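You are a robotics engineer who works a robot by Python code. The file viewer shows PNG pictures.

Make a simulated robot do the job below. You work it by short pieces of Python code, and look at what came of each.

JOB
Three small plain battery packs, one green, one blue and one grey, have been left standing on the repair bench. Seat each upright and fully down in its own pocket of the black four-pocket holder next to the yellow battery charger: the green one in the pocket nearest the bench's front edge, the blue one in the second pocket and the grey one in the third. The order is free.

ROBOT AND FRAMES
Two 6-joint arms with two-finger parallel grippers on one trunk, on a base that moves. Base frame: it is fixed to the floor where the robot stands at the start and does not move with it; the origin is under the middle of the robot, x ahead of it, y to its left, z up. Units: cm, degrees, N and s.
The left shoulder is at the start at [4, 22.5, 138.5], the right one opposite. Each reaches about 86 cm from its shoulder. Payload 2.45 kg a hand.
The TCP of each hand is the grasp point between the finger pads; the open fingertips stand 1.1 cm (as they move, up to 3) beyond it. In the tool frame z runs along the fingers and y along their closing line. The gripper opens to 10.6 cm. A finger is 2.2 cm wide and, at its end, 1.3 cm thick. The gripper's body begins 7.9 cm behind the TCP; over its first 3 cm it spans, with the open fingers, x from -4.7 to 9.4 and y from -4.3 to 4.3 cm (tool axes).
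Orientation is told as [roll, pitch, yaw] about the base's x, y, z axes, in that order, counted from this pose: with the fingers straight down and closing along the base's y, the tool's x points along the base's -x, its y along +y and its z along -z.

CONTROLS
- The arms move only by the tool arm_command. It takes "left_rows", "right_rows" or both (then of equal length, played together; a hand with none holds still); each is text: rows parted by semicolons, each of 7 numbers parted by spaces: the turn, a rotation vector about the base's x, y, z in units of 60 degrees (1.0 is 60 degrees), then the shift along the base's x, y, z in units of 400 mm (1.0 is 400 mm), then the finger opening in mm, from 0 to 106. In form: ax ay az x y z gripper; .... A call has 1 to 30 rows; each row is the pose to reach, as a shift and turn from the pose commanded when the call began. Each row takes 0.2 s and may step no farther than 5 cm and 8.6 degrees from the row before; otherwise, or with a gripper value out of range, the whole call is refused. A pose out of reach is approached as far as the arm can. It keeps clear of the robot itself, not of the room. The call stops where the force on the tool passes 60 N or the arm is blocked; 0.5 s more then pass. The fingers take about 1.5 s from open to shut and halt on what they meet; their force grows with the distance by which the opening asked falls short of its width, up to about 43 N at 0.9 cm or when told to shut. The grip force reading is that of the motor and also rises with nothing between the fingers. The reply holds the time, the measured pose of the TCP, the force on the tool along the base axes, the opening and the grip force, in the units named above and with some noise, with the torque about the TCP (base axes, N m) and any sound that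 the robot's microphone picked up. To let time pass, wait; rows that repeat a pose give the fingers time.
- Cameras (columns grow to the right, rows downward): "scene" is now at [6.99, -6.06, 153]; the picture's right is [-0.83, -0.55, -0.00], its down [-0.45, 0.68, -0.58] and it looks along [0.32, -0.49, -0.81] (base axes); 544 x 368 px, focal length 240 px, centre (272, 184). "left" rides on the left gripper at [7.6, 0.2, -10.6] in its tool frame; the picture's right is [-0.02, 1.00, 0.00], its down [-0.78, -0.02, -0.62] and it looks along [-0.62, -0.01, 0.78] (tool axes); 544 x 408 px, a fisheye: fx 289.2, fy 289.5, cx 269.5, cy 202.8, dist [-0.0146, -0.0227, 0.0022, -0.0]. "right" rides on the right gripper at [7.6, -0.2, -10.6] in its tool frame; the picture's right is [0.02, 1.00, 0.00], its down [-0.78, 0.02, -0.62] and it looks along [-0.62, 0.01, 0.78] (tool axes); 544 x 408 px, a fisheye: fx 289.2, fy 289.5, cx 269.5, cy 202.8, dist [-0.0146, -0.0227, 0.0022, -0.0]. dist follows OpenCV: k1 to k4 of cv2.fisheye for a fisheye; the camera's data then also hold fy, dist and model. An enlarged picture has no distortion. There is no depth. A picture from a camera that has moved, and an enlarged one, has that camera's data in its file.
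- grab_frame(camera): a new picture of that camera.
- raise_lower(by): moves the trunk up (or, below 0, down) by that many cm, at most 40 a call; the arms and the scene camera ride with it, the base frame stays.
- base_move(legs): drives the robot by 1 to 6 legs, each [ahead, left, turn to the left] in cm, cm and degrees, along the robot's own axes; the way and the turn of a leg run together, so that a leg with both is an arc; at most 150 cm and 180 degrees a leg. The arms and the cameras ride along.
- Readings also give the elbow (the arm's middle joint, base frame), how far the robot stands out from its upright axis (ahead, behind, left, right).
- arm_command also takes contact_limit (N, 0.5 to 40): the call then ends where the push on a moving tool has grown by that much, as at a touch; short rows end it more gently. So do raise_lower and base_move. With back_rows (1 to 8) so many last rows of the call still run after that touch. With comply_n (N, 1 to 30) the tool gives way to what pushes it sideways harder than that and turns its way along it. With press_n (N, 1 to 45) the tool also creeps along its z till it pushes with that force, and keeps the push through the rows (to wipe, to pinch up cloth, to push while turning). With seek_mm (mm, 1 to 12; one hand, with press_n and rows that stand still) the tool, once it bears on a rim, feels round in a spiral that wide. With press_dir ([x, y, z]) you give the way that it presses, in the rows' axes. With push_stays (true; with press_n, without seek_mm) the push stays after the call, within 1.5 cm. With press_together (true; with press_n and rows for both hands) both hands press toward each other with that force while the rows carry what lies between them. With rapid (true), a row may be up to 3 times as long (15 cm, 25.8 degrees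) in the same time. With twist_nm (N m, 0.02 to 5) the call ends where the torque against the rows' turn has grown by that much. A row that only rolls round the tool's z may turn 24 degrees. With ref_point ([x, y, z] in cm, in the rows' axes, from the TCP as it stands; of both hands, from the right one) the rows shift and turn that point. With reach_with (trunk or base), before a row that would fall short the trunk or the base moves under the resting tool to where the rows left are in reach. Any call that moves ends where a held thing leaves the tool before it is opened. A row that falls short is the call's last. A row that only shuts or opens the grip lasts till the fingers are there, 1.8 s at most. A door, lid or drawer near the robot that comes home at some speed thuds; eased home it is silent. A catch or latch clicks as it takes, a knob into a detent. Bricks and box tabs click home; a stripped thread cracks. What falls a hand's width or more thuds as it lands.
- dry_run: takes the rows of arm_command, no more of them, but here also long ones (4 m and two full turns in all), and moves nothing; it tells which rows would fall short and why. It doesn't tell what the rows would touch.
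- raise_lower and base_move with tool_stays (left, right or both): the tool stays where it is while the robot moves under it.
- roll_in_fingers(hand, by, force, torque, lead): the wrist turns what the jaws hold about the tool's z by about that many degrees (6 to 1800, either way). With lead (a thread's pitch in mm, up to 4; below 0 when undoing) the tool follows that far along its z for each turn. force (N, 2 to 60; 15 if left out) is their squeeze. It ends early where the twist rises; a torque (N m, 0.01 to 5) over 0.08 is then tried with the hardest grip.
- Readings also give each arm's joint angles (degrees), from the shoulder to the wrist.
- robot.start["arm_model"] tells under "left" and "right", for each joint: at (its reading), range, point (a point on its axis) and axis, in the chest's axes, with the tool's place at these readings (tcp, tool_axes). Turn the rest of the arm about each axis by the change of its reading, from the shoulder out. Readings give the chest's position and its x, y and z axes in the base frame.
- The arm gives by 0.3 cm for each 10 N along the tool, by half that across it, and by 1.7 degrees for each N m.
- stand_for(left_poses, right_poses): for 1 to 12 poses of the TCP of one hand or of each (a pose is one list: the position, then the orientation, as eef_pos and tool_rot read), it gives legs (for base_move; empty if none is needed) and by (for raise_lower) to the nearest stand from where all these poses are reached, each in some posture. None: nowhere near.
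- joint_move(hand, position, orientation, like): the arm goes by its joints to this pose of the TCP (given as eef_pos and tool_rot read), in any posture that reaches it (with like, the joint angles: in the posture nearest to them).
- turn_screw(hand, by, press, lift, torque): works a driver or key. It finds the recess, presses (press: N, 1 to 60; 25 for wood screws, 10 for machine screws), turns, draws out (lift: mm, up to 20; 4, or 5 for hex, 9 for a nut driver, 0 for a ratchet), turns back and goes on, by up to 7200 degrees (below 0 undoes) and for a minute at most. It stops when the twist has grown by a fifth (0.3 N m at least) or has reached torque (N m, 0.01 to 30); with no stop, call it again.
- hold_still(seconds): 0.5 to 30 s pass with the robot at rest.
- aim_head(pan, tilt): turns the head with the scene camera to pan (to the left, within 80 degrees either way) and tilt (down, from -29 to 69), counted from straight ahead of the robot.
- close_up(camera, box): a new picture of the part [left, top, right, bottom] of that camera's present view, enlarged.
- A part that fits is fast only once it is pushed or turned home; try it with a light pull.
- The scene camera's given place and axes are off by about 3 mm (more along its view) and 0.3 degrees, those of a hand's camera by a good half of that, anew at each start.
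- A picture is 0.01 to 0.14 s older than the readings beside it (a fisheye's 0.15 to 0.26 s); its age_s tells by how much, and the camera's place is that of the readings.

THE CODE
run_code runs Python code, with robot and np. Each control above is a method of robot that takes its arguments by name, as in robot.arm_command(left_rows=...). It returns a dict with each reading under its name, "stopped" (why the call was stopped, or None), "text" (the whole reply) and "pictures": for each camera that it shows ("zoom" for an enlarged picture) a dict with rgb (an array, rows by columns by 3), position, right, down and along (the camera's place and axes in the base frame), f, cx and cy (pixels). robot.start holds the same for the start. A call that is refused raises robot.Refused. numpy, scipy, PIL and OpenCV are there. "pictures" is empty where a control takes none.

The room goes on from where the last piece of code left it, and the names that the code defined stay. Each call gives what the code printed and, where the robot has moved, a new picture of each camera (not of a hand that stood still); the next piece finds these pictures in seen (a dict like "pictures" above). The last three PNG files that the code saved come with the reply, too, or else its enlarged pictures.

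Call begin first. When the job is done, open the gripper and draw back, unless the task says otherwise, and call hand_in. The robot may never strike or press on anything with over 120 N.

Request:
begin()

```text
The code runs in /workdir/runs/start0.
time: 0.0
left_eef_pos: [51.16, 22.49, 117.03]
left_tool_rot: [0.1, -0.1, 0.0]
left_force: [-1.2, 0.9, 0.1]
left_ft_torque: [-0.03, -0.01, -0.03]
left_finger_gap: 10.59
left_grip_force: 0.1
left_joint angles: [137.5, 0.0, 0.0, 96.3, 0.0, -41.2, 0.0]
left_elbow: [28.2, 22.66, 160.44]
right_eef_pos: [21.08, -31.36, 99.99]
right_tool_rot: [0.0, 0.0, -0.1]
right_force: [0.4, -0.5, -0.6]
right_ft_torque: [0.02, 0.01, 0.01]
right_finger_gap: 10.61
right_grip_force: 0.0
right_joint angles: [137.0, 94.2, 0.0, 143.8, 51.5, 68.9, -120.5]
right_elbow: [4.45, -54.86, 134.52]
trunk travel left (down, up): [-49.8, 0.8]
robot x, y, heading: [0.19, 0.2, -0.1]
stands out: [55.9, 33.4, 39.0, 61.9]
chest position: [-0.07, 0.14, 138.52]
chest axes: [[1.0, 0.0, 0.0001], [0.0, 1.0, -0.0001], [-0.0001, 0.0001, 1.0]]
head pan, tilt: [-56.6, 54.4]
at 0 s; pictures: scene, right, left
```

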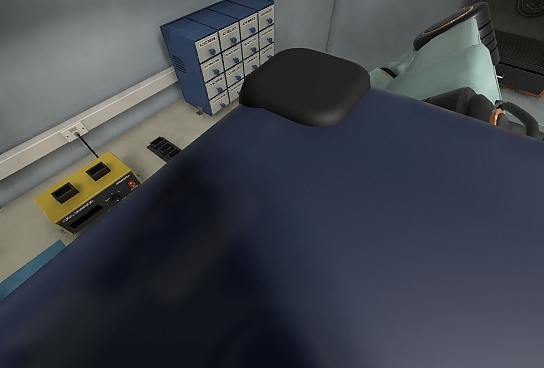

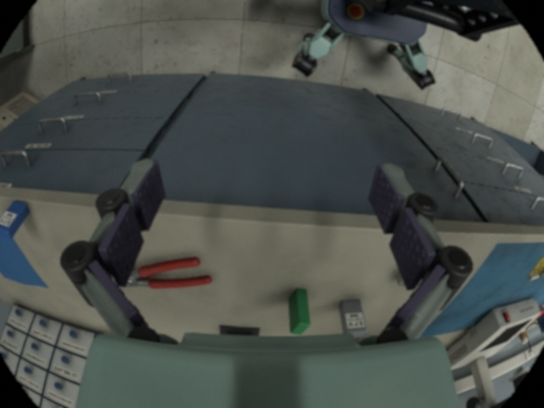

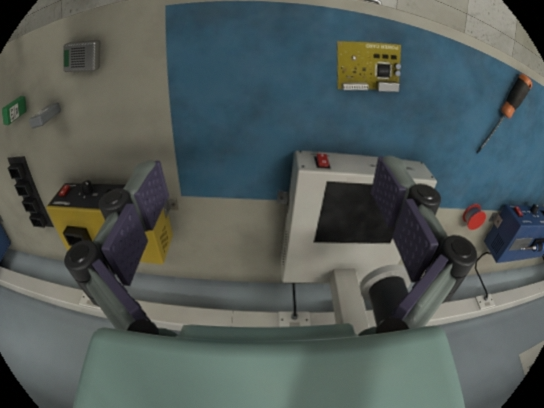

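```python
import numpy as np, json
print(robot.start.keys())
print(json.dumps(robot.start['arm_model'], default=str)[:3000])
r = robot.aim_head(pan=-15, tilt=50)
print(r['text'])
```

```text
dict_keys(['stopped', 'text', 'time', 'left_eef_pos', 'left_tool_rot', 'left_force', 'left_ft_torque', 'left_finger_gap', 'left_grip_force', 'left_joint angles', 'left_elbow', 'right_eef_pos', 'right_tool_rot', 'right_force', 'right_ft_torque', 'right_finger_gap', 'right_grip_force', 'right_joint angles', 'right_elbow', 'trunk travel left (down, up)', 'robot x, y, heading', 'stands out', 'chest position', 'chest axes', 'head pan, tilt', 'pictures', 'arm_model'])
{"left": {"at": [137.53, 0.0, 0.0, 96.29, 0.01, -41.2, -0.02], "range": [[-66.0, 170.0], [-23.0, 147.0], [0.0, 0.0], [2.0, 144.0], [-164.0, 164.0], [-115.0, 115.0], [-172.0, 172.0]], "point": [[4.02, 15.49, 0.0], [4.02, 22.49, 0.0], [10.61, 22.49, 7.2], [28.19, 22.48, 21.96], [37.09, 22.48, 16.36], [51.2, 22.49, 0.25], [51.2, 22.49, -5.25]], "axis": [[0.0, -1.0, -0.0001], [-0.7376, -0.0001, 0.6753], [0.0, 0.0, 0.0], [0.0, 1.0, 0.0001], [-0.6592, -0.0001, 0.752], [0.0001, -1.0, 0.0], [-0.0006, 0.0, 1.0]], "slides": [false, false, false, false, false, false, false], "tcp": [51.21, 22.49, -21.45], "tool_axes": [[-1.0, 0.0003, -0.0006], [0.0003, 1.0, 0.0], [0.0006, 0.0, -1.0]]}, "right": {"at": [137.05, 94.25, 0.0, 143.82, 51.47, 68.94, -120.45], "range": [[-66.0, 170.0], [-23.0, 147.0], [0.0, 0.0], [2.0, 144.0], [-164.0, 164.0], [-115.0, 115.0], [-172.0, 172.0]], "point": [[4.02, -15.51, 0.0], [4.02, -22.51, 0.0], [3.53, -32.24, -0.53], [4.57, -54.94, -3.81], [11.02, -48.59, -9.17], [21.14, -31.36, -16.85], [21.14, -31.35, -22.35]], "axis": [[0.0, -1.0, -0.0001], [0.7318, 0.0001, -0.6815], [0.0, 0.0, 0.0], [0.6796, -0.0742, 0.7298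], [0.4728, 0.8049, -0.3585], [-0.8621, 0.5068, 0.0008], [-0.0003, 0.0012, -1.0]], "slides": [false, false, false, false, false, false, false], "tcp": [21.14, -31.33, -38.55], "tool_axes": [[-1.0, 0.0, 0.0003], [0.0, 1.0, 0.0012], [-0.0003, 0.0012, -1.0]]}}
time: 1.5
left_eef_pos: [51.17, 22.45, 117.03]
left_tool_rot: [0.1, 0.0, 0.0]
left_force: [0.0, 0.4, -0.4]
left_ft_torque: [0.01, -0.02, 0.01]
left_finger_gap: 10.59
left_grip_force: 0.1
left_joint angles: [137.5, 0.0, 0.0, 96.3, 0.0, -41.2, 0.0]
left_elbow: [28.2, 22.66, 160.44]
right_eef_pos: [21.09, -31.39, 99.98]
right_tool_rot: [0.0, 0.0, -0.1]
right_force: [-0.6, 0.2, 0.4]
right_ft_torque: [0.03, 0.01, 0.05]
right_finger_gap: 10.61
right_grip_force: 0.1
right_joint angles: [137.0, 94.2, 0.0, 143.8, 51.5, 68.9, -120.4]
right_elbow: [4.45, -54.86, 134.52]
trunk travel left (down, up): [-49.8, 0.8]
robot x, y, heading: [0.19, 0.2, -0.1]
stands out: [55.9, 33.4, 39.0, 62.0]
chest position: [-0.06, 0.1, 138.52]
chest axes: [[1.0, 0.0, 0.0001], [0.0, 1.0, 0.0002], [-0.0001, -0.0002, 1.0]]
head pan, tilt: [-15.0, 50.0]
at 1 s; pictures: scene
```

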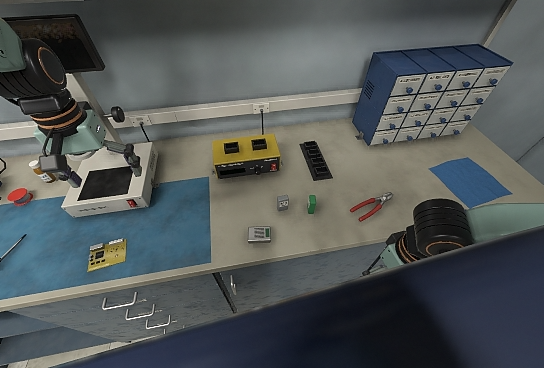

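```python
from PIL import Image
def P(p): return {k:(np.round(v,4).tolist() if k!='rgb' else v.shape) for k,v in p.items() if k not in ('model',)}
print(P(seen['scene']))
z1=robot.close_up(camera='scene', box=[235,125,355,255])
Image.fromarray(z1['pictures']['zoom']['rgb']).save('a.png')
print(P(z1['pictures']['zoom']))
z2=robot.close_up(camera='scene', box=[340,100,544,260])
Image.fromarray(z2['pictures']['zoom']['rgb']).save('b.png')
z3=robot.close_up(camera='scene', box=[0,100,240,300])
Image.fromarray(z3['pictures']['zoom']['rgb']).save('c.png')
```

```text
{'position': [10.42, -2.03, 153.56], 'right': [-0.2595, -0.9657, -0.0003], 'down': [-0.74, 0.199, -0.6425], 'along': [0.6206, -0.1666, -0.7663], 'f': 240.0, 'cx': 272.0, 'cy': 184.0, 'age_s': 0.022, 'rgb': (368, 544, 3)}
{'position': [10.42, -2.03, 153.56], 'right': [-0.2595, -0.9657, -0.0003], 'down': [-0.74, 0.199, -0.6425], 'along': [0.6206, -0.1666, -0.7663], 'f': 679.3, 'cx': 206.9, 'cy': 167.0, 'age_s': 0.022, 'rgb': (368, 544, 3)}
at 1 s; pictures: a.png, b.png, c.png
```

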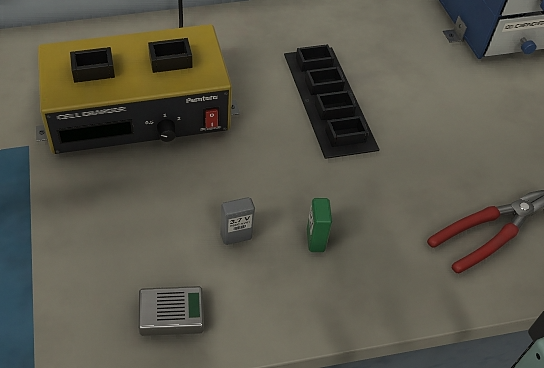

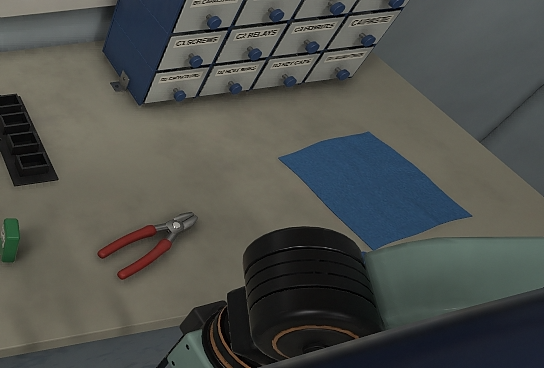

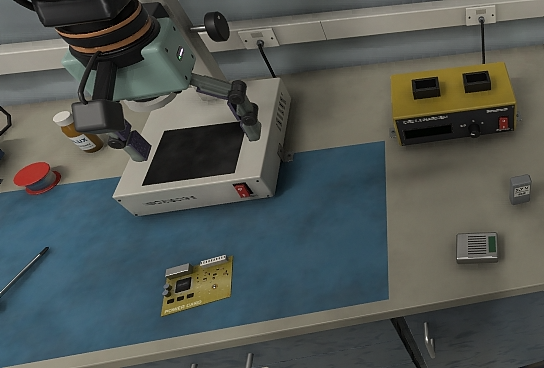

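```python
import cv2
from scipy.spatial.transform import Rotation as R
def ray(p,u,v):
    if 'dist' in p and p.get('dist') is not None:
        K=np.array([[p['f'],0,p['cx']],[0,p.get('fy',p['f']),p['cy']],[0,0,1]],float)
        xd=(u-p['cx'])/p['f']; yd=(v-p['cy'])/p.get('fy',p['f'])
        td=np.hypot(xd,yd); k=p['dist']; t=td
        for _ in range(20):
            t=td/(1+k[0]*t**2+k[1]*t**4+k[2]*t**6+k[3]*t**8)
        s=np.sin(t)/td if td>1e-9 else 1
        d=np.array([xd*s,yd*s,np.cos(t)])
    else:
        d=np.array([(u-p['cx'])/p['f'],(v-p['cy'])/p['f'],1.])
    w=d[0]*np.array(p['right'])+d[1]*np.array(p['down'])+d[2]*np.array(p['along'])
    return np.array(p['position'],float), w/np.linalg.norm(w)
def onz(p,u,v,z):
    o,d=ray(p,u,v); return o+d*(z-o[2])/d[2]
def tri(obs):
    A=np.zeros((3,3));b=np.zeros(3)
    rs=[ray(*o) for o in obs]
    for o,d in rs:
        M=np.eye(3)-np.outer(d,d);A+=M;b+=M@o
    x=np.linalg.solve(A,b)
    return x,[float(np.linalg.norm(np.cross(x-o,d))) for o,d in rs]
def proj(p,X):
    X=np.array(X,float)-np.array(p['position'])
    c=np.array([X@np.array(p['right']),X@np.array(p['down']),X@np.array(p['along'])])
    if 'dist' in p and p.get('dist') is not None:
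        r=np.hypot(c[0],c[1]); t=np.arctan2(r,c[2]);k=p['dist']
        td=t*(1+k[0]*t**2+k[1]*t**4+k[2]*t**6+k[3]*t**8)
        return np.array([p['cx']+p['f']*td*c[0]/r,p['cy']+p.get('fy',p['f'])*td*c[1]/r])
    return np.array([p['cx']+p['f']*c[0]/c[2],p['cy']+p['f']*c[1]/c[2]])
def zoom(cam,box,name=None,scale=1):
    z=robot.close_up(camera=cam,box=[int(b) for b in box])['pictures']['zoom']
    if name:
        im=Image.fromarray(z['rgb'])
        if scale!=1: im=im.resize((im.width*scale,im.height*scale),Image.LANCZOS)
        im.save(name)
    return z
pr=robot.start['pictures']['right']; pl=robot.start['pictures']['left']
print(P(pr)); print(pr.get('model'))
za=zoom('right',[0,170,110,300],'a.png')
zb=zoom('right',[260,260,380,350],'b.png')
zs=z1['pictures']['zoom']
print(P(za),P(zb))
```

```text
{'position': [13.33, -31.44, 110.6], 'right': [-0.0196, 0.9998, 0.0007], 'down': [0.7829, 0.0149, 0.622], 'along': [0.6218, 0.0128, -0.7831], 'f': 289.2, 'cx': 269.5, 'cy': 202.8, 'fy': 289.5, 'dist': [-0.0146, -0.0227, 0.0022, -0.0], 'age_s': 0.166, 'rgb': (408, 544, 3)}
fisheye
{'position': [13.34, -31.47, 110.59], 'right': [-0.0196, 0.9998, 0.001], 'down': [0.7829, 0.0147, 0.6219], 'along': [0.6217, 0.013, -0.7831], 'f': 576.8, 'cx': 903.6, 'cy': 159.8, 'age_s': 0.179, 'rgb': (544, 544, 3)} {'position': [13.34, -31.47, 110.59], 'right': [-0.0196, 0.9998, 0.001], 'down': [0.7829, 0.0147, 0.6219], 'along': [0.6217, 0.013, -0.7831], 'f': 1119.9, 'cx': 40.5, 'cy': -175.3, 'age_s': 0.179, 'rgb': (544, 544, 3)}
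at 1 s; pictures: a.png, b.png
```

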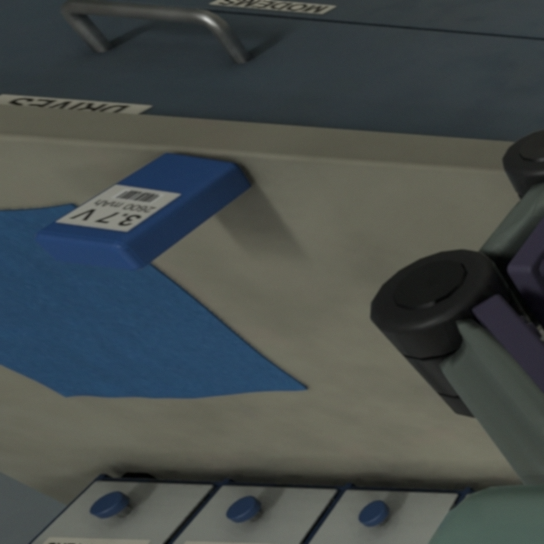

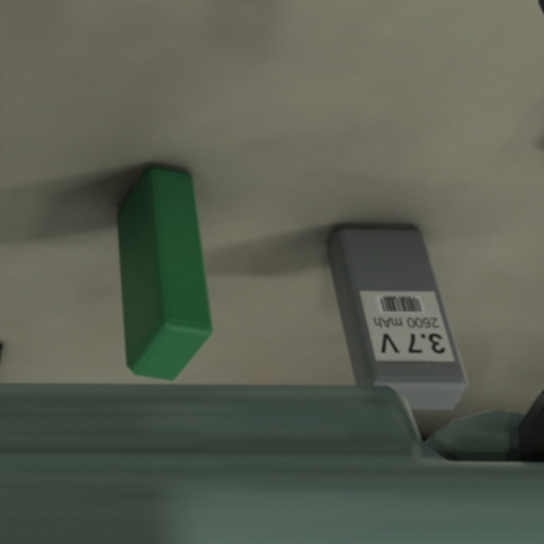

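```python
print('green base',tri([(zs,317,251),(zb,170,165)]))
print('grey base',tri([(zs,238,242),(zb,378,226)]))
print('green top front',tri([(zs,322,222),(zb,188,328)]))
x,_=tri([(zs,317,251),(zb,170,165)]); zt=x[2]
for n,uv in dict(h1=(326,157),h2=(379,150),h3=(284,53),edge=(300,362),edge2=(520,325)).items(): print(n,onz(zs,*uv,zt))
print('blue base',onz(za,165,153,zt),onz(za,235,160,zt),onz(za,251,185,zt))
```

```text
green base (array([ 49.47029724, -25.92863021,  85.62939814]), [0.08547835485578557, 0.08547835485580041])
grey base (array([ 53.07991355, -17.3107652 ,  85.77315017]), [0.010830449777783692, 0.010830449777785257])
green top front (array([ 49.45201271, -25.79079427,  91.81669072]), [0.06496558757084704, 0.06496558757084844])
h1 [ 63.01263279 -32.44088822  85.62939814]
h2 [ 62.33239008 -39.7155929   85.62939814]
h3 [ 84.21243579 -33.96797682  85.62939814]
edge [ 37.04204625 -19.30791623  85.62939814]
edge2 [ 34.81253873 -43.96714511  85.62939814]
blue base [ 33.44085052 -71.42874353  85.62939814] [ 33.86420824 -67.95111111  85.62939814] [ 35.69656934 -68.31594033  85.62939814]
at 1 s; pictures: none, as the robot has not moved
```

```python
zc=zoom('right',[270,0,470,130],'a.png')
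for uv in [(305,68),(425,82)]: print('wheel',onz(pr,*uv,4))
for uv in [(205,73),(290,79),(365,89),(450,110)]: print('cab foot',onz(pr,*uv,0), onz(pr,*uv,8))
for pitch in (0,-15,-30,-45):
    s=robot.stand_for(right_poses=[[66,-36,92,0,pitch,-5],[77,-37,92,0,pitch,-5],[77,-37,99,0,pitch,-5]])
    print(pitch,s['text'])
```

```text
wheel [ 34.80566809 -17.94382833   4.        ]
wheel [34.12618212 32.28252711  4.        ]
cab foot [ 37.74651504 -55.76781606   0.        ] [ 35.98040184 -54.0081187    8.        ]
cab foot [ 40.39361848 -22.95528374   0.        ] [ 38.43603306 -23.56900644   8.        ]
cab foot [42.15103584  7.55408701  0.        ] [40.06633162  4.73353822  8.        ]
cab foot [45.50810425 51.74697139  0.        ] [43.18057411 45.7298306   8.        ]
0 legs: None
by: None
-15 legs: [[-7.5, -37.5, 0.0], [0.0, 0.0, 60.0]]
by: -10.0
-30 legs: [[-7.5, -15.0, 0.0], [0.0, 0.0, 30.0]]
by: -20.0
-45 legs: [[-7.5, -15.0, 0.0], [0.0, 0.0, 30.0]]
by: -30.0
at 1 s; pictures: scene, a.png
```

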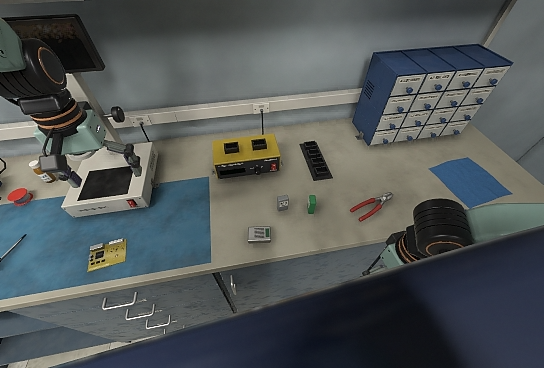

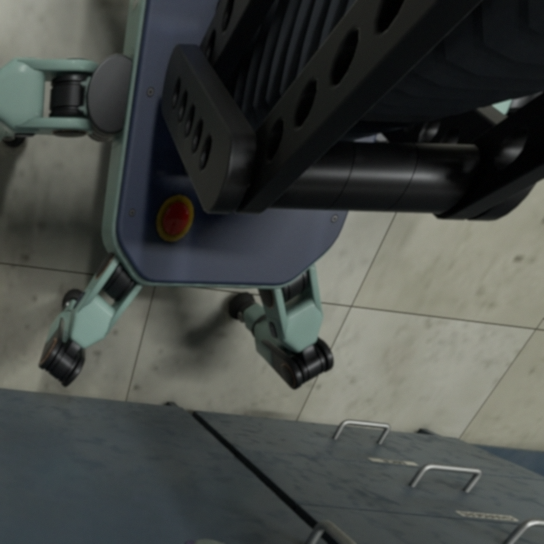

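```python
from scipy.optimize import least_squares
AM=robot.start['arm_model']
R0=np.diag([-1.,1,-1])
def rpy2R(rpy): return R.from_euler('xyz',rpy,degrees=True).as_matrix()@R0
def R2rpy(M): return R.from_matrix(M@R0.T).as_euler('xyz',degrees=True)
def fk(h,q,full=False):
    m=AM[h]; T=np.eye(4); pts=[]
    for i in range(7):
        a=np.array(m['axis'][i]); p=np.array(m['point'][i])
        pts.append(T[:3,:3]@p+T[:3,3])
        if np.linalg.norm(a)<.5: continue
        Ri=R.from_rotvec(a/np.linalg.norm(a)*np.radians(q[i]-m['at'][i])).as_matrix()
        Ti=np.eye(4);Ti[:3,:3]=Ri;Ti[:3,3]=p-Ri@p
        T=T@Ti
    pos=T[:3,:3]@np.array(m['tcp'])+T[:3,3]
    M=T[:3,:3]@np.array(m['tool_axes']).T
    return (pos,M,pts) if full else (pos,M)
IDX=[0,1,3,4,5,6]
def ik(h,pos,M,chest,q0=None,n=12,heading=0):
    m=AM[h]; lo=np.array([m['range'][i][0] for i in IDX]);hi=np.array([m['range'][i][1] for i in IDX])
    Rc=R.from_euler('z',heading,degrees=True).as_matrix()
    p=Rc.T@(np.array(pos)-np.array(chest)); M=Rc.T@M
    def f(x):
        q=np.zeros(7);q[IDX]=x
        a,B=fk(h,q); return np.r_[a-p,20*R.from_matrix(B@M.T).as_rotvec()]
    out=[];rng=np.random.default_rng(0)
    starts=[np.clip(np.array(q0)[IDX],lo+.01,hi-.01)] if q0 is not None else [lo+(hi-lo)*rng.uniform(.1,.9,6) for _ in range(n)]
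    for s in starts:
        r=least_squares(f,s,bounds=(lo,hi),max_nfev=60)
        if r.cost<1e-3 and not any(np.abs(o-r.x).max()<1 for o in out): out.append(r.x)
    res=[]
    for o in out:
        q=np.zeros(7);q[IDX]=o;res.append(np.round(q,1))
    return res
def toolR(az,tilt,camtop=True):
    # fingers point along azimuth az, tilted from straight down by tilt
    Rz=R.from_euler('z',az,degrees=True).as_matrix(); Ry=R.from_euler('y',-tilt,degrees=True).as_matrix()
    F=R.from_euler('z',180 if camtop else 0,degrees=True).as_matrix()
    return Rz@Ry@F@R0
print(toolR(0,40))
import time
t=time.time()
for chest in ([0,0,118],[0,-10,118],[0,-25,118],[0,-35,118]):
  for name,pos,az in [('p3',[75.5,-36.5,92],-5),('p1',[65,-36,92],-5),('grey',[53,-17,92],-5),('blue',[34,-70,92],-5),('green',[51,-26,92],85),('green',[51,-26,92],-95)]:
    print(chest,name,az,[q.tolist() for q in ik('right',pos,toolR(az,40),chest,n=8)])
print(time.time()-t)
```

```text
[[ 7.66044443e-01 -9.38133875e-17  6.42787610e-01]
 [-1.22464680e-16 -1.00000000e+00  0.00000000e+00]
 [ 6.42787610e-01 -7.87187789e-17 -7.66044443e-01]]
[0, 0, 118] p3 -5 [[108.1, 13.8, 0.0, 54.1, 8.2, -14.0, 163.1]]
[0, 0, 118] p1 -5 [[124.7, 20.2, 0.0, 89.9, 11.6, 6.0, 152.2]]
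[0, 0, 118] grey -5 []
[0, 0, 118] blue -5 []
[0, 0, 118] green 85 [[125.9, 28.8, 0.0, 89.1, -151.5, 50.0, -128.9], [125.9, 28.8, 0.0, 89.1, 28.5, -50.0, 51.1]]
[0, 0, 118] green -95 [[123.4, -16.5, 0.0, 88.1, -36.4, -54.1, -45.2], [123.4, -16.5, 0.0, 88.1, 143.6, 54.1, 134.8]]
[0, -10, 118] p3 -5 []
[0, -10, 118] p1 -5 [[124.9, 3.9, 0.0, 93.9, -162.5, -9.6, -17.3], [124.9, 3.9, 0.0, 94.0, 17.4, 9.6, 162.7]]
[0, -10, 118] grey -5 []
[0, -10, 118] blue -5 []
[0, -10, 118] green 85 [[126.3, 13.3, 0.0, 96.0, -131.8, 45.2, -135.0], [126.3, 13.2, 0.0, 96.0, 48.3, -45.2, 45.0]]
[0, -10, 118] green -95 []
[0, -25, 118] p3 -5 [[108.3, -13.3, 0.0, 54.7, 151.4, 16.9, 43.9], [108.3, -13.3, 0.0, 54.7, -28.6, -16.9, -136.1]]
[0, -25, 118] p1 -5 [[124.6, -20.8, 0.0, 89.5, -124.3, -5.9, -31.0], [124.6, -20.8, 0.0, 89.5, 55.7, 5.9, 149.1]]
[0, -25, 118] grey -5 []
[0, -25, 118] blue -5 []
[0, -25, 118] green 85 [[126.3, -13.7, 0.0, 95.9, 76.2, -47.7, 43.4], [126.3, -13.6, 0.0, 95.9, -103.9, 47.7, -136.6]]
[0, -25, 118] green -95 []
[0, -35, 118] p3 -5 [[101.0, -22.1, 0.0, 38.3, 151.0, 28.8, 49.5], [101.0, -22.1, 0.0, 38.3, -29.0, -28.8, -130.5]]
[0, -35, 118] p1 -5 []
[0, -35, 118] grey -5 []
[0, -35, 118] blue -5 []
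[0, -35, 118] green 85 []
[0, -35, 118] green -95 []
12.340028285980225
at 1 s; pictures: none, as the robot has not moved
```

```python
S={'last':r}
GR={'left':106,'right':106}
def upd(r):
    if 'right_eef_pos' in r: S['last']=r
    return r
def pose(h): 
    r=S['last']; return np.array(r[h+'_eef_pos'],float), rpy2R(r[h+'_tool_rot'])
def brief(r,h='right'):
    print('t',r.get('time'),'stop',r.get('stopped'),'| pos',r[h+'_eef_pos'],'rot',r[h+'_tool_rot'],'F',r[h+'_force'],'T',r[h+'_ft_torque'],'gap',r[h+'_finger_gap'],'gf',r[h+'_grip_force'],'q',r[h+'_joint angles'])
    for l in r['text'].split('\n'):
        if not any(l.startswith(k) for k in ('time','left_','right_','trunk','robot x','stands','chest','head','at ')): print('   !',l)
def mkrows(dp,rv,g,step=2.5,rstep=5,hold=0,n=None):
    dp=np.array(dp,float);rv=np.array(rv,float)
    if n is None: n=max(1,int(np.ceil(max(np.linalg.norm(dp)/step,np.linalg.norm(rv)/rstep))))
    rows=[]
    for i in list(range(1,n+1))+[n]*hold:
        s=i/n; rows.append(' '.join('%.5f'%v for v in np.r_[rv*s/60,dp*s/40])+' %.1f'%g)
    return rows
def rel(h,dp=(0,0,0),rv=(0,0,0),g=None,step=2.5,rstep=5,hold=0,n=None,dry=False,quiet=False,**kw):
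    if g is not None and not dry: GR[h]=g
    rows=mkrows(dp,rv,GR[h],step,rstep,hold,n)
    assert len(rows)<=30,len(rows)
    if dry:
        r=robot.dry_run(**{h+'_rows':'; '.join(rows)}); print(r['text']); return r
    r=upd(robot.arm_command(**{h+'_rows':'; '.join(rows)},**kw))
    if not quiet: brief(r,h)
    return r
def goto(h,pos,M=None,**kw):
    p,M0=pose(h)
    rv=np.zeros(3) if M is None else np.degrees(R.from_matrix(M@M0.T).as_rotvec())
    return rel(h,np.array(pos,float)-p,rv,**kw)
def TR(az,tilt): return toolR(az,tilt,False)
d=goto('left',[29,31,124],dry=True)
```

```text
left hand would fall short: row 9, 10 (row 9: joint 1 at its end (1 is at the shoulder); short by 2.4 cm and 0.0 degrees; no clear posture reaches the last pose from here; it does with the base -7.1 cm ahead and 7.1 to the left; it does with the tool turned by [0.0, 15.0, 0.0] degrees about the base axes; with reach_with the robot looks for a place from which the rows are in reach)
at 1 s; pictures: scene
```

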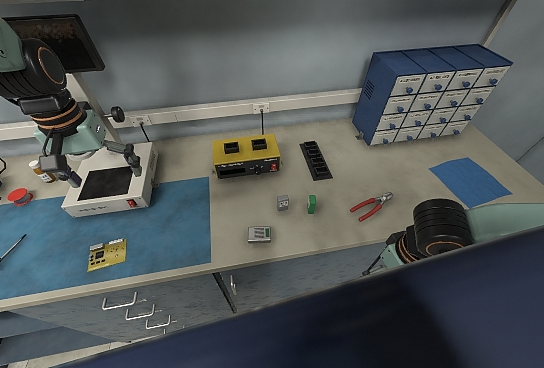

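```python
print(ik('left',[28,29,114],R0,[0,0,138.5],q0=S['last']['left_joint angles']))
d=goto('left',[28,29,114],dry=True)
if 'short' not in d['text']:
    r=goto('left',[28,29,114]); print(r['text'])
```

```text
[]
left hand would fall short: row 10 (row 10: joint 3 at its end (1 is at the shoulder); short by 0.5 cm and 0.0 degrees; no clear posture reaches the last pose from here; it does with the base -7.1 cm ahead and 7.1 to the left; it does with the tool turned by [-11.0, 11.0, 0.0] degrees about the base axes; with reach_with the robot looks for a place from which the rows are in reach)
at 1 s; pictures: scene
```

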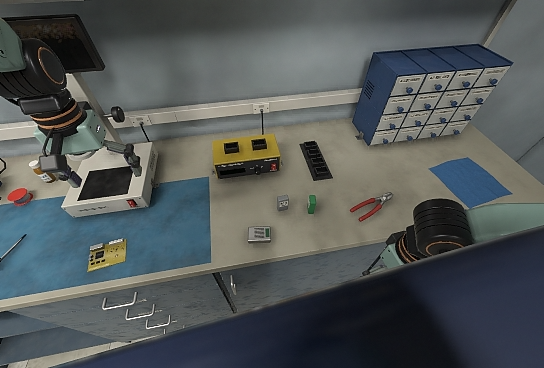

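```python
print(ik('left',[29,35,112],R0,[0,0,138.5],q0=S['last']['left_joint angles']))
d=goto('left',[29,35,112],dry=True)
if 'short' not in d['text']:
    r=goto('left',[35,26,117]); r=goto('left',[29,35,112]); print(r['text'])
```

```text
[]
left hand would fall short: row 11 (row 11: joint 1 at its end (1 is at the shoulder); short by 1.6 cm and 0.0 degrees; no clear posture reaches the last pose from here; it does with the base 0.0 cm ahead and 10.0 to the left; it does with the tool turned by [0.0, 15.0, 0.0] degrees about the base axes; with reach_with the robot looks for a place from which the rows are in reach)
at 1 s; pictures: scene
```

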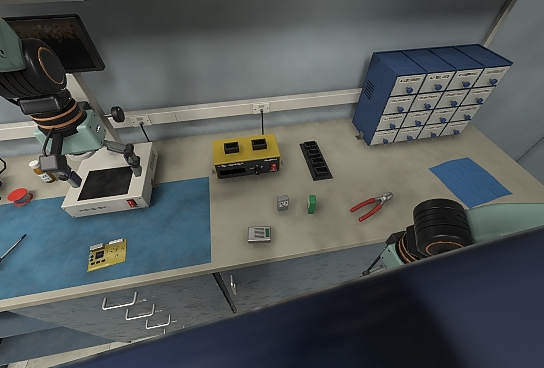

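```python
print(ik('left',[29,22.5,106],R0,[0,0,138.5],q0=S['last']['left_joint angles']))
print(ik('left',[37,22.5,115],R0,[0,0,138.5],q0=S['last']['left_joint angles']))
d=goto('left',[37,22.5,115],dry=True)
if 'short' not in d['text']:
    r=goto('left',[37,22.5,115]); r=goto('left',[29,22.5,106]); print(r['text'])
```

```text
[array([ 1.349e+02,  1.000e-01,  0.000e+00,  1.406e+02,  3.000e-01,
        5.700e+00, -3.000e-01])]
[array([ 1.497e+02,  0.000e+00,  0.000e+00,  1.289e+02, -1.000e-01,
       -2.080e+01,  1.000e-01])]
every row is in reach
t 3.2 stop None | pos [37.12, 22.48, 115.42] rot [0.1, -0.2, 0.0] F [0.2, 0.4, 0.5] T [0.0, -0.02, -0.03] gap 10.59 gf 0.0 q [150.3, -0.2, 0.0, 128.9, 0.5, -21.2, -0.4]
   ! left joints allow a turn about the tool's z of: [170.0, -170.0]
t 4.8 stop None | pos [28.93, 22.31, 105.91] rot [0.1, -0.1, 0.0] F [0.2, -0.9, 0.0] T [0.02, 0.0, -0.04] gap 10.59 gf 0.2 q [134.5, -0.4, 0.0, 140.8, -2.3, 6.3, 2.6]
   ! left joints allow a turn about the tool's z of: [180.0, -170.0]
time: 4.8
left_eef_pos: [28.93, 22.31, 105.91]
left_tool_rot: [0.1, -0.1, 0.0]
left_force: [0.2, -0.9, 0.0]
left_ft_torque: [0.02, 0.0, -0.04]
left_finger_gap: 10.59
left_grip_force: 0.2
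left_joint angles: [134.5, -0.4, 0.0, 140.8, -2.3, 6.3, 2.6]
left_elbow: [29.4, 22.41, 159.06]
right_eef_pos: [21.09, -31.4, 99.98]
right_tool_rot: [0.0, 0.0, -0.1]
right_force: [0.0, 0.2, -0.8]
right_ft_torque: [0.0, -0.02, -0.01]
right_finger_gap: 10.61
right_grip_force: 0.1
right_joint angles: [137.0, 94.1, 0.0, 143.9, 51.5, 68.8, -120.3]
right_elbow: [4.96, -54.9, 134.64]
left joints allow a turn about the tool's z of: [180.0, -170.0]
trunk travel left (down, up): [-49.8, 0.8]
robot x, y, heading: [0.19, 0.2, -0.1]
stands out: [35.8, 33.4, 39.0, 62.0]
chest position: [-0.04, 0.01, 138.45]
chest axes: [[1.0, 0.0, -0.0001], [0.0, 1.0, 0.0004], [0.0001, -0.0004, 1.0]]
head pan, tilt: [-15.0, 50.0]
at 5 s; pictures: scene, left
```

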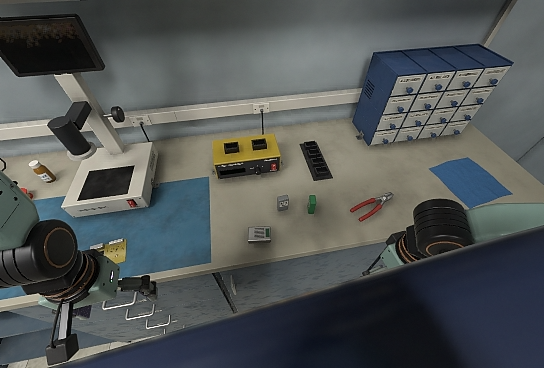

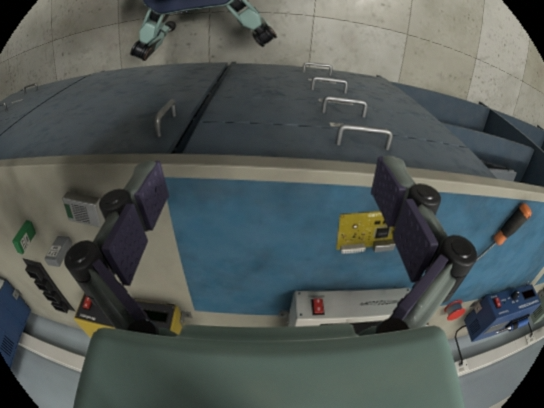

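```python
np.set_printoptions(precision=3,suppress=True)
d=goto('right',[50,-36,106],TR(-5,5),dry=True)
if 'short' not in d['text']:
    r=goto('right',[50,-36,106],TR(-5,5),step=1.5)
```

```text
every row is in reach
t 9.8 stop None | pos [50.2, -36.11, 106.15] rot [0.0, -5.0, -5.0] F [-0.1, 0.5, -0.3] T [0.02, 0.0, -0.02] gap 10.61 gf 0.0 q [125.7, 24.1, 0.0, 95.4, 150.1, 25.9, -168.8]
   ! right joints allow a turn about the tool's z of: [340.0, 0.0]
at 10 s; pictures: scene, right
```

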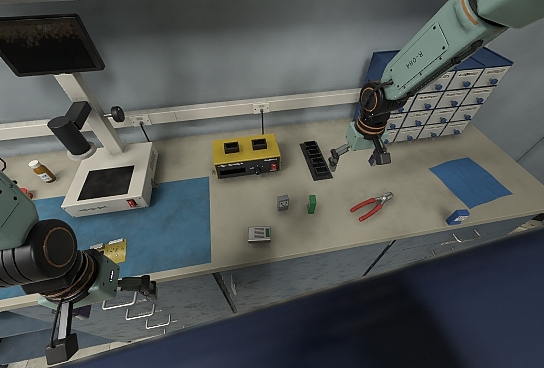

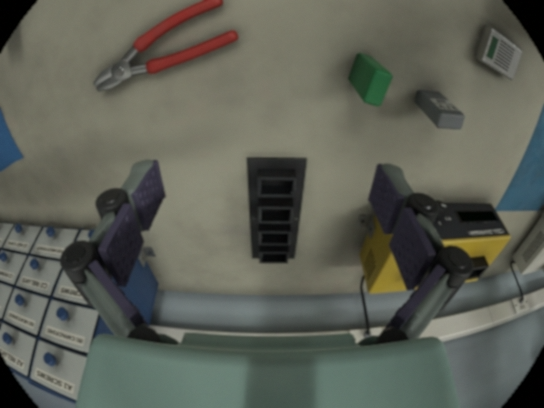

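```python
V={}
V['h1']=zoom('right',[215,145,340,270],'a.png',2)
V['g1']=zoom('right',[335,30,475,150],'b.png',2)
V['sb']=zoom('scene',[428,195,488,240],'c.png')
q=ik('right',[50,-36,106],TR(-5,5),[0,0,138.5],q0=[125,24,0,95,-30,-26,11]);print(q)
r=upd(robot.joint_move(hand='right',position=[50,-36,106],orientation=[0,-5,-5],like=q[0].tolist()));brief(r)
```

```text
[array([125.8,  24.4,   0. ,  95.9, -30.4, -25.6,  11.5])]
t 15.3 stop None | pos [49.97, -36.12, 106.01] rot [0.1, -5.2, -5.1] F [-0.7, 0.4, -1.1] T [-0.03, -0.03, 0.01] gap 10.61 gf 0.1 q [125.7, 24.5, 0.0, 95.8, -30.3, -25.4, 11.4]
at 15 s; pictures: scene, a.png, b.png, c.png
```

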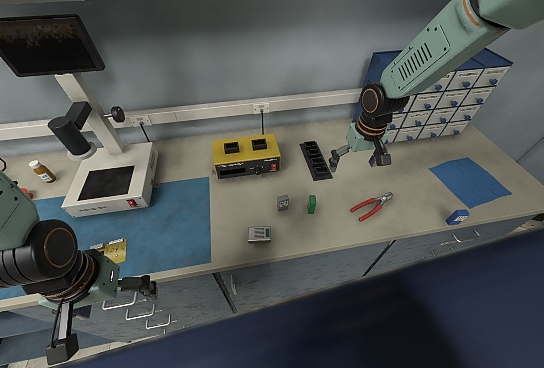

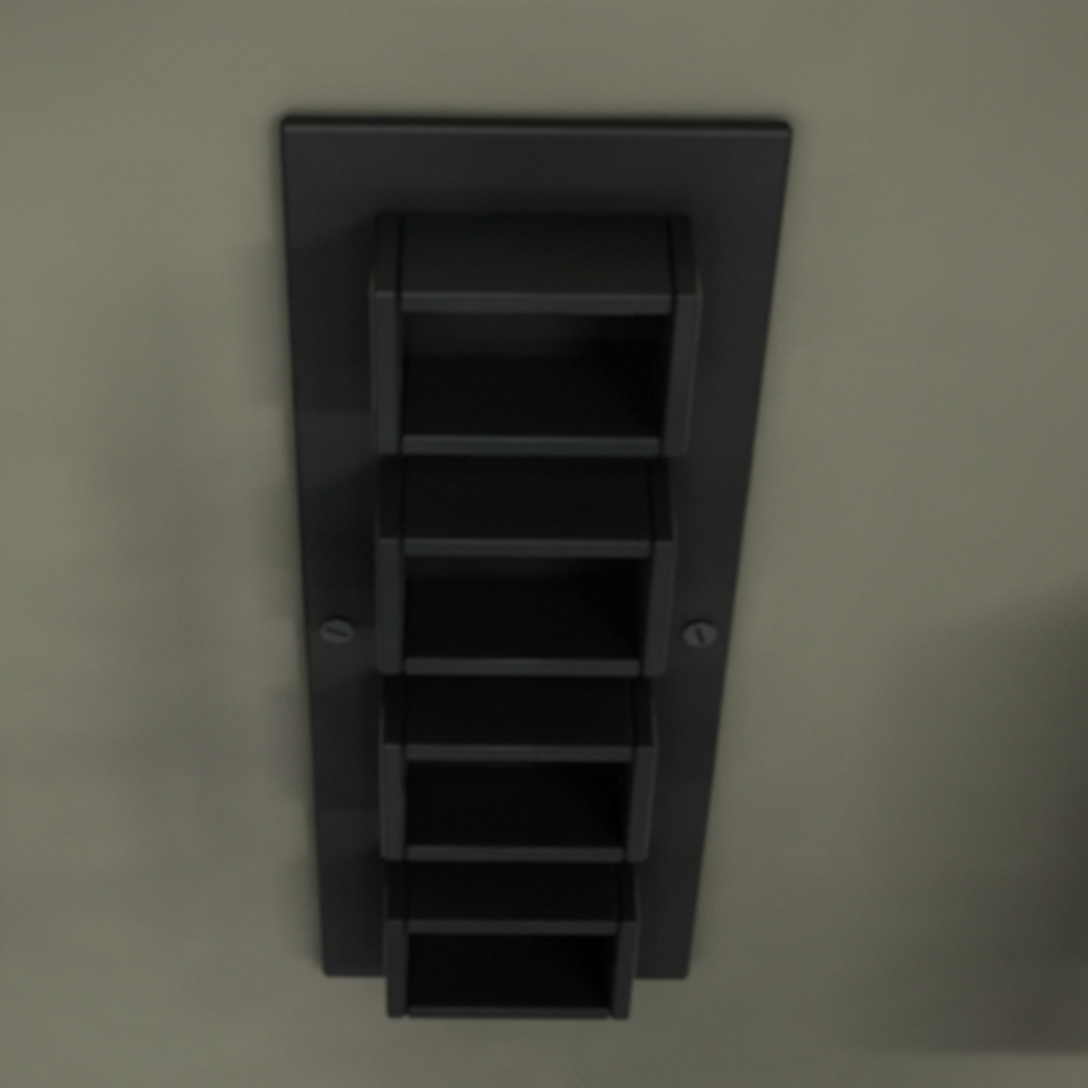

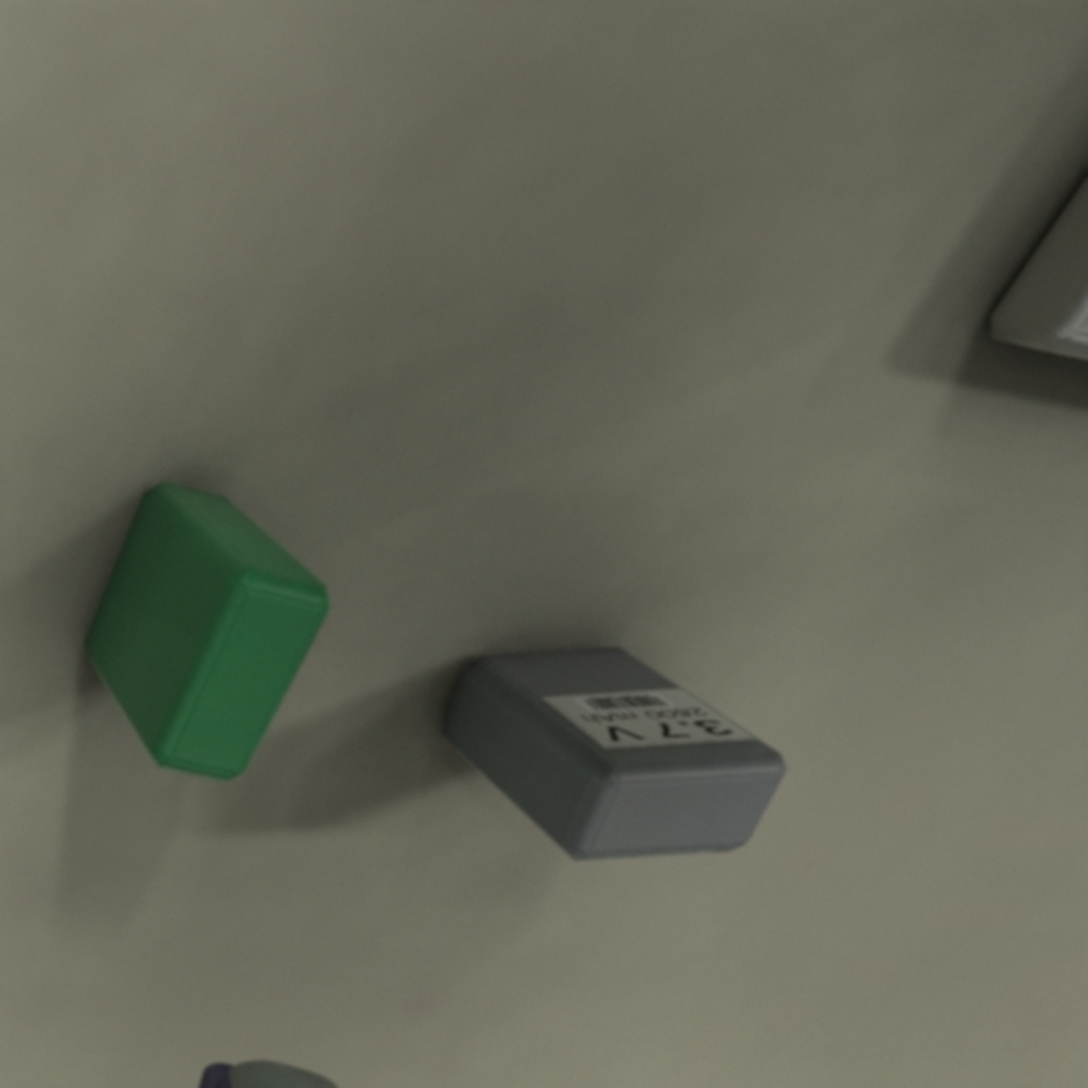

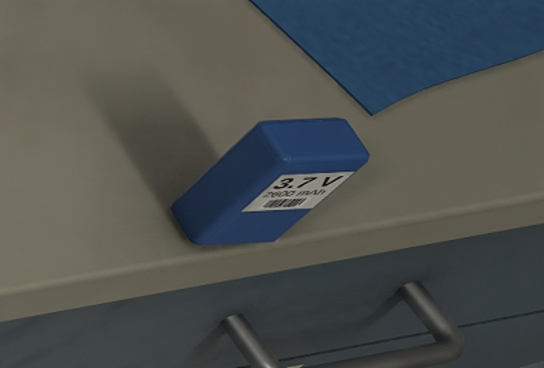

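```python
pl2=robot.grab_frame(camera='left')['pictures']['left']
zl=zoom('left',[110,0,300,130],'a.png',2)
print(tri([(pr,303,68),(pl2,141,53)]),tri([(pr,427,82),(pl2,265,37)]))
print('cab gap foot',tri([(pr,365,90),(pl2,232,63)]))
p=V['h1']
for z in (88,88.5):
  for uv in [(402,312),(670,312),(404,436),(658,438),(405,555),(650,556),(406,658),(638,660),(407,760),(632,760),(408,847),(622,848)]:
    print(z,onz(p,uv[0]/2,uv[1]/2,z))
for uv in [(283,120),(792,124),(325,975),(688,977)]: print(onz(p,uv[0]/2,uv[1]/2,86))
```

```text
(array([ 30.931, -20.885,  22.61 ]), [0.16101987424685915, 0.16101987424685751]) (array([29.962, 20.898, 24.375]), [0.041025257192269286, 0.04102525719226406])
cab gap foot (array([42.258,  7.207,  1.164]), [0.013618910534253162, 0.013618910534265082])
88 [ 63.941 -38.08   88.   ]
88 [ 64.197 -34.137  88.   ]
88 [ 66.389 -38.266  88.   ]
88 [ 66.683 -34.353  88.   ]
88 [ 68.965 -38.476  88.   ]
88 [ 69.241 -34.523  88.   ]
88 [ 71.401 -38.673  88.   ]
88 [ 71.698 -34.77   88.   ]
88 [ 74.028 -38.885  88.   ]
88 [ 74.277 -34.931  88.   ]
88 [ 76.459 -39.078  88.   ]
88 [ 76.733 -35.17   88.   ]
88.5 [ 63.54  -38.031  88.5  ]
88.5 [ 63.79 -34.16  88.5 ]
88.5 [ 65.944 -38.214  88.5  ]
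88.5 [ 66.232 -34.372  88.5  ]
88.5 [ 68.474 -38.421  88.5  ]
88.5 [ 68.744 -34.538  88.5  ]
88.5 [ 70.866 -38.614  88.5  ]
88.5 [ 71.158 -34.781  88.5  ]
88.5 [ 73.445 -38.822  88.5  ]
88.5 [ 73.69  -34.939  88.5  ]
88.5 [ 75.833 -39.012  88.5  ]
88.5 [ 76.102 -35.174  88.5  ]
[ 61.81  -39.708  86.   ]
[ 62.372 -32.205  86.   ]
[ 83.085 -41.437  86.   ]
[ 83.622 -33.895  86.   ]
at 15 s; pictures: a.png
```

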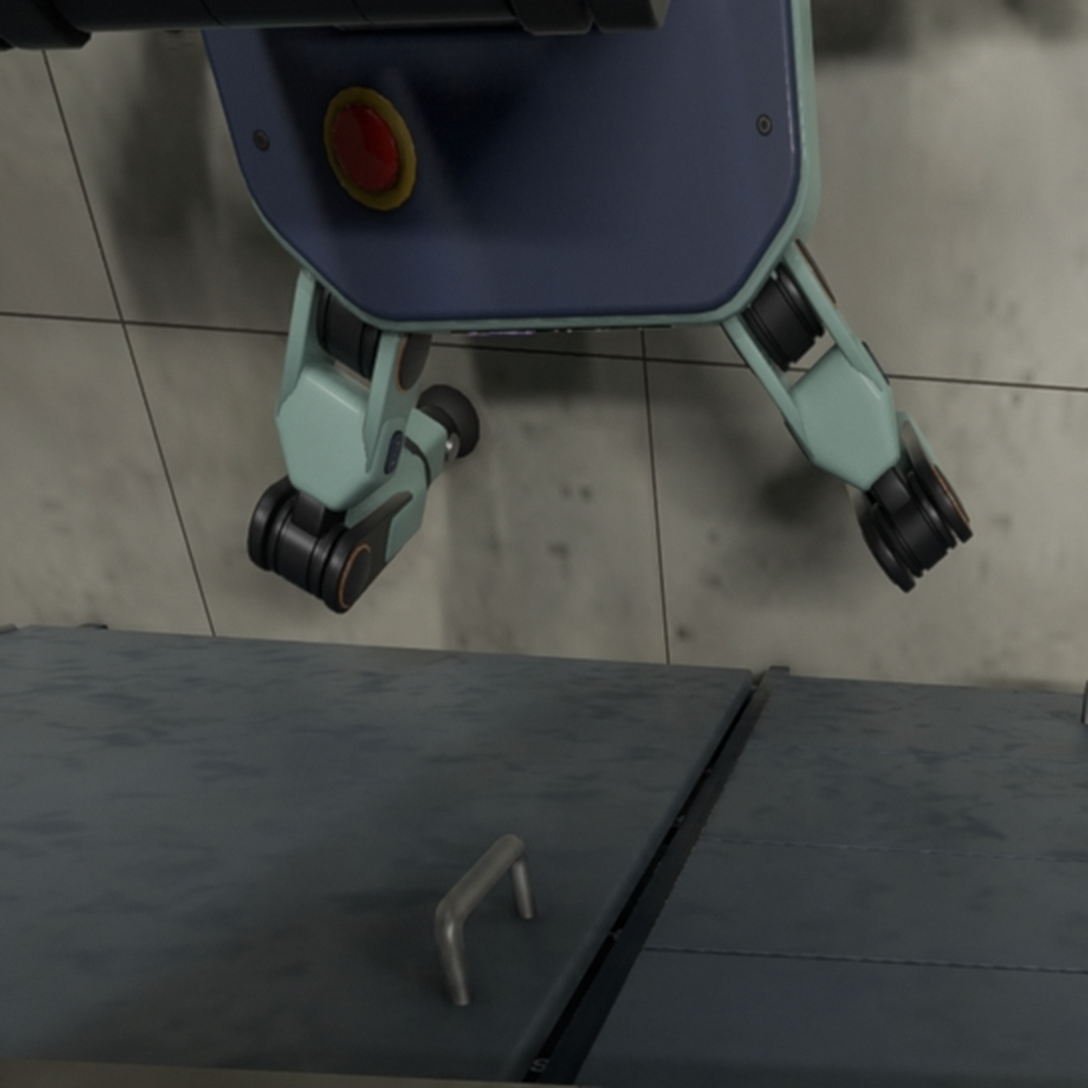

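```python
def show(name,pos,az,tilt,cz,q0=[110,15,0,60,0,-25,0]):
    q=ik('right',pos,TR(az,tilt),[0,0,cz],q0=q0); print(name,pos,'az',az,'tilt',tilt,'cz',cz,q)
for cz in (114,120):
  for tilt in (28,35):
    show('p3',[75.3,-37,91.5],-4.3,tilt,cz);show('p3 up',[75.3,-37,96.5],-4.3,tilt,cz)
    show('grey',[54,-17,91.5],10,tilt,cz)
  for tilt in (18,25):
    show('p2',[70.3,-36.6,91.5],-4.3,tilt,cz)
    show('blue',[34.5,-70,91.5],-5,tilt,cz)
  for tilt in (5,15):
    show('p1',[65.3,-36.2,91.5],-4.3,tilt,cz)
    show('green',[51,-26,91.5],-105,tilt,cz);show('green',[51,-26,91.5],75,tilt,cz)
```

```text
p3 [75.3, -37, 91.5] az -4.3 tilt 28 cz 114 [array([105. ,  13.3,   0. ,  36. ,   1.5, -41. , -10.3])]
p3 up [75.3, -37, 96.5] az -4.3 tilt 28 cz 114 [array([110. ,  13.3,   0. ,  36.6,  -0.2, -45.3,  -9.2])]
grey [54, -17, 91.5] az 10 tilt 28 cz 114 [array([141. ,  -9.4,   0. , 113.2,  95.9,  -8.4, -96.1])]
p3 [75.3, -37, 91.5] az -4.3 tilt 35 cz 114 [array([110.6,  14.2,   0. ,  49.8,   2.5, -25.7, -12.5])]
p3 up [75.3, -37, 96.5] az -4.3 tilt 35 cz 114 [array([115.9,  14.3,   0. ,  50.7,  -0.3, -29.9, -10.3])]
grey [54, -17, 91.5] az 10 tilt 35 cz 114 [array([ 140.8,   -9.4,    0. ,  117.9,  146.7,  -15.2, -146.7])]
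p2 [70.3, -36.6, 91.5] az -4.3 tilt 18 cz 114 [array([111.8,  14. ,   0. ,  46.7,  -3. , -46.8,  -7.8])]
blue [34.5, -70, 91.5] az -5 tilt 18 cz 114 []
p2 [70.3, -36.6, 91.5] az -4.3 tilt 25 cz 114 [array([116.8,  15.1,   0. ,  58.6,  -4.2, -32.8,  -7.7])]
blue [34.5, -70, 91.5] az -5 tilt 25 cz 114 []
p1 [65.3, -36.2, 91.5] az -4.3 tilt 5 cz 114 [array([113.4,  14. ,   0. ,  48. ,  -5.5, -59.9,  -6.3])]
green [51, -26, 91.5] az -105 tilt 5 cz 114 [array([135.8,   2.9,   0. ,  95.4, -10.5, -41.9, 110.9])]
green [51, -26, 91.5] az 75 tilt 5 cz 114 [array([137. ,   9.7,   0. ,  97.3,  -3.5, -38.6, -79. ])]
p1 [65.3, -36.2, 91.5] az -4.3 tilt 15 cz 114 [array([121.3,  15.8,   0. ,  64.8,  -8.4, -40.9,  -4.8])]
green [51, -26, 91.5] az -105 tilt 15 cz 114 [array([133.7,  -3.3,   0. ,  92.8, -16.7, -46.7, 119.4])]
green [51, -26, 91.5] az 75 tilt 15 cz 114 [array([137.5,  16.7,   0. ,  98.3,   4.5, -37.1, -90.2])]
p3 [75.3, -37, 91.5] az -4.3 tilt 28 cz 120 [array([ 96.7,  13. ,   0. ,  30.5,   4.3, -38.4, -11.7])]
p3 up [75.3, -37, 96.5] az -4.3 tilt 28 cz 120 [array([103.9,  13.2,   0. ,  35.5,   1.9, -40.3, -10.5])]
grey [54, -17, 91.5] az 10 tilt 28 cz 120 [array([ 131.5,   -9. ,    0. ,  111. ,  139.8,  -10.5, -140.3])]
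p3 [75.3, -37, 91.5] az -4.3 tilt 35 cz 120 [array([102.7,  13.8,   0. ,  45.5,   7.3, -22.4, -16.1])]
p3 up [75.3, -37, 96.5] az -4.3 tilt 35 cz 120 [array([109.4,  14.2,   0. ,  49.3,   3.2, -25. , -13.1])]
grey [54, -17, 91.5] az 10 tilt 35 cz 120 [array([ 130.8,   -8.8,    0. ,  115.2,  161.3,  -21. , -161.9])]
p2 [70.3, -36.6, 91.5] az -4.3 tilt 18 cz 120 [array([104.6,  13.7,   0. ,  43.8,  -0.7, -42.6,  -9.1])]
blue [34.5, -70, 91.5] az -5 tilt 18 cz 120 []
p2 [70.3, -36.6, 91.5] az -4.3 tilt 25 cz 120 [array([109.5,  14.8,   0. ,  56. ,  -0.8, -28.3, -10.1])]
blue [34.5, -70, 91.5] az -5 tilt 25 cz 120 []
p1 [65.3, -36.2, 91.5] az -4.3 tilt 5 cz 120 [array([106.5,  13.8,   0. ,  45.8,  -3.8, -55.4,  -7.1])]
green [51, -26, 91.5] az -105 tilt 5 cz 120 [array([128. ,   2.9,   0. ,  94.1, -11.5, -35.4, 112.2])]
green [51, -26, 91.5] az 75 tilt 5 cz 120 [array([129. ,   9.5,   0. ,  96. ,  -1.9, -32. , -80.8])]
p1 [65.3, -36.2, 91.5] az -4.3 tilt 15 cz 120 [array([114.2,  15.5,   0. ,  62.9,  -6.1, -35.8,  -6.3])]
green [51, -26, 91.5] az -105 tilt 15 cz 120 [array([126. ,  -3.2,   0. ,  91.3, -19.2, -40.9, 122.8])]
green [51, -26, 91.5] az 75 tilt 15 cz 120 [array([129.2,  16.3,   0. ,  96.8,   9.3, -31. , -95.8])]
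at 15 s; pictures: none, as the robot has not moved
```

```python
r=upd(robot.raise_lower(by=-13,tool_stays='right'));print(r['text'])
for cz in (120,128,138):
  for tilt in (20,25):
    show('blue',[34.5,-70,91.5],-5,tilt,cz,q0=[140,60,0,80,-60,-40,20])
    show('blue',[34.5,-70,99.5],-5,tilt,cz,q0=[140,60,0,80,-60,-40,20])
```

```text
time: 18.0
left_eef_pos: [28.85, 22.34, 92.91]
left_tool_rot: [0.1, -0.1, 0.0]
left_force: [-0.7, -0.7, -0.8]
left_ft_torque: [-0.01, -0.01, 0.02]
left_finger_gap: 10.59
left_grip_force: 0.0
left_joint angles: [134.9, -0.4, 0.0, 140.9, -3.0, 6.0, 3.3]
left_elbow: [29.04, 22.19, 146.61]
right_eef_pos: [50.1, -35.92, 106.13]
right_tool_rot: [0.0, -5.2, -5.1]
right_force: [1.0, 0.4, -0.4]
right_ft_torque: [-0.02, 0.02, 0.0]
right_finger_gap: 10.61
right_grip_force: 0.1
right_joint angles: [144.5, 26.0, 0.0, 99.1, -30.7, -41.4, 11.5]
right_elbow: [23.3, -36.72, 147.44]
trunk travel left (down, up): [-36.8, 13.8]
robot x, y, heading: [0.19, 0.2, -0.1]
stands out: [54.0, 33.4, 39.0, 43.5]
chest position: [0.0, -0.02, 125.49]
chest axes: [[1.0, 0.0, 0.0004], [0.0, 1.0, 0.0001], [-0.0004, -0.0001, 1.0]]
head pan, tilt: [-15.0, 50.0]
blue [34.5, -70, 91.5] az -5 tilt 20 cz 120 []
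blue [34.5, -70, 99.5] az -5 tilt 20 cz 120 []
blue [34.5, -70, 91.5] az -5 tilt 25 cz 120 []
blue [34.5, -70, 99.5] az -5 tilt 25 cz 120 []
blue [34.5, -70, 91.5] az -5 tilt 20 cz 128 []
blue [34.5, -70, 99.5] az -5 tilt 20 cz 128 []
blue [34.5, -70, 91.5] az -5 tilt 25 cz 128 []
blue [34.5, -70, 99.5] az -5 tilt 25 cz 128 []
blue [34.5, -70, 91.5] az -5 tilt 20 cz 138 [array([ 97.3,  67.3,   0. ,  60.2,  26.1, -25.6, -85.7])]
blue [34.5, -70, 99.5] az -5 tilt 20 cz 138 []
blue [34.5, -70, 91.5] az -5 tilt 25 cz 138 [array([  97.6,   69.4,    0. ,   62.1,   39.3,  -24.7, -100.1])]
blue [34.5, -70, 99.5] az -5 tilt 25 cz 138 []
at 18 s; pictures: scene, left
```

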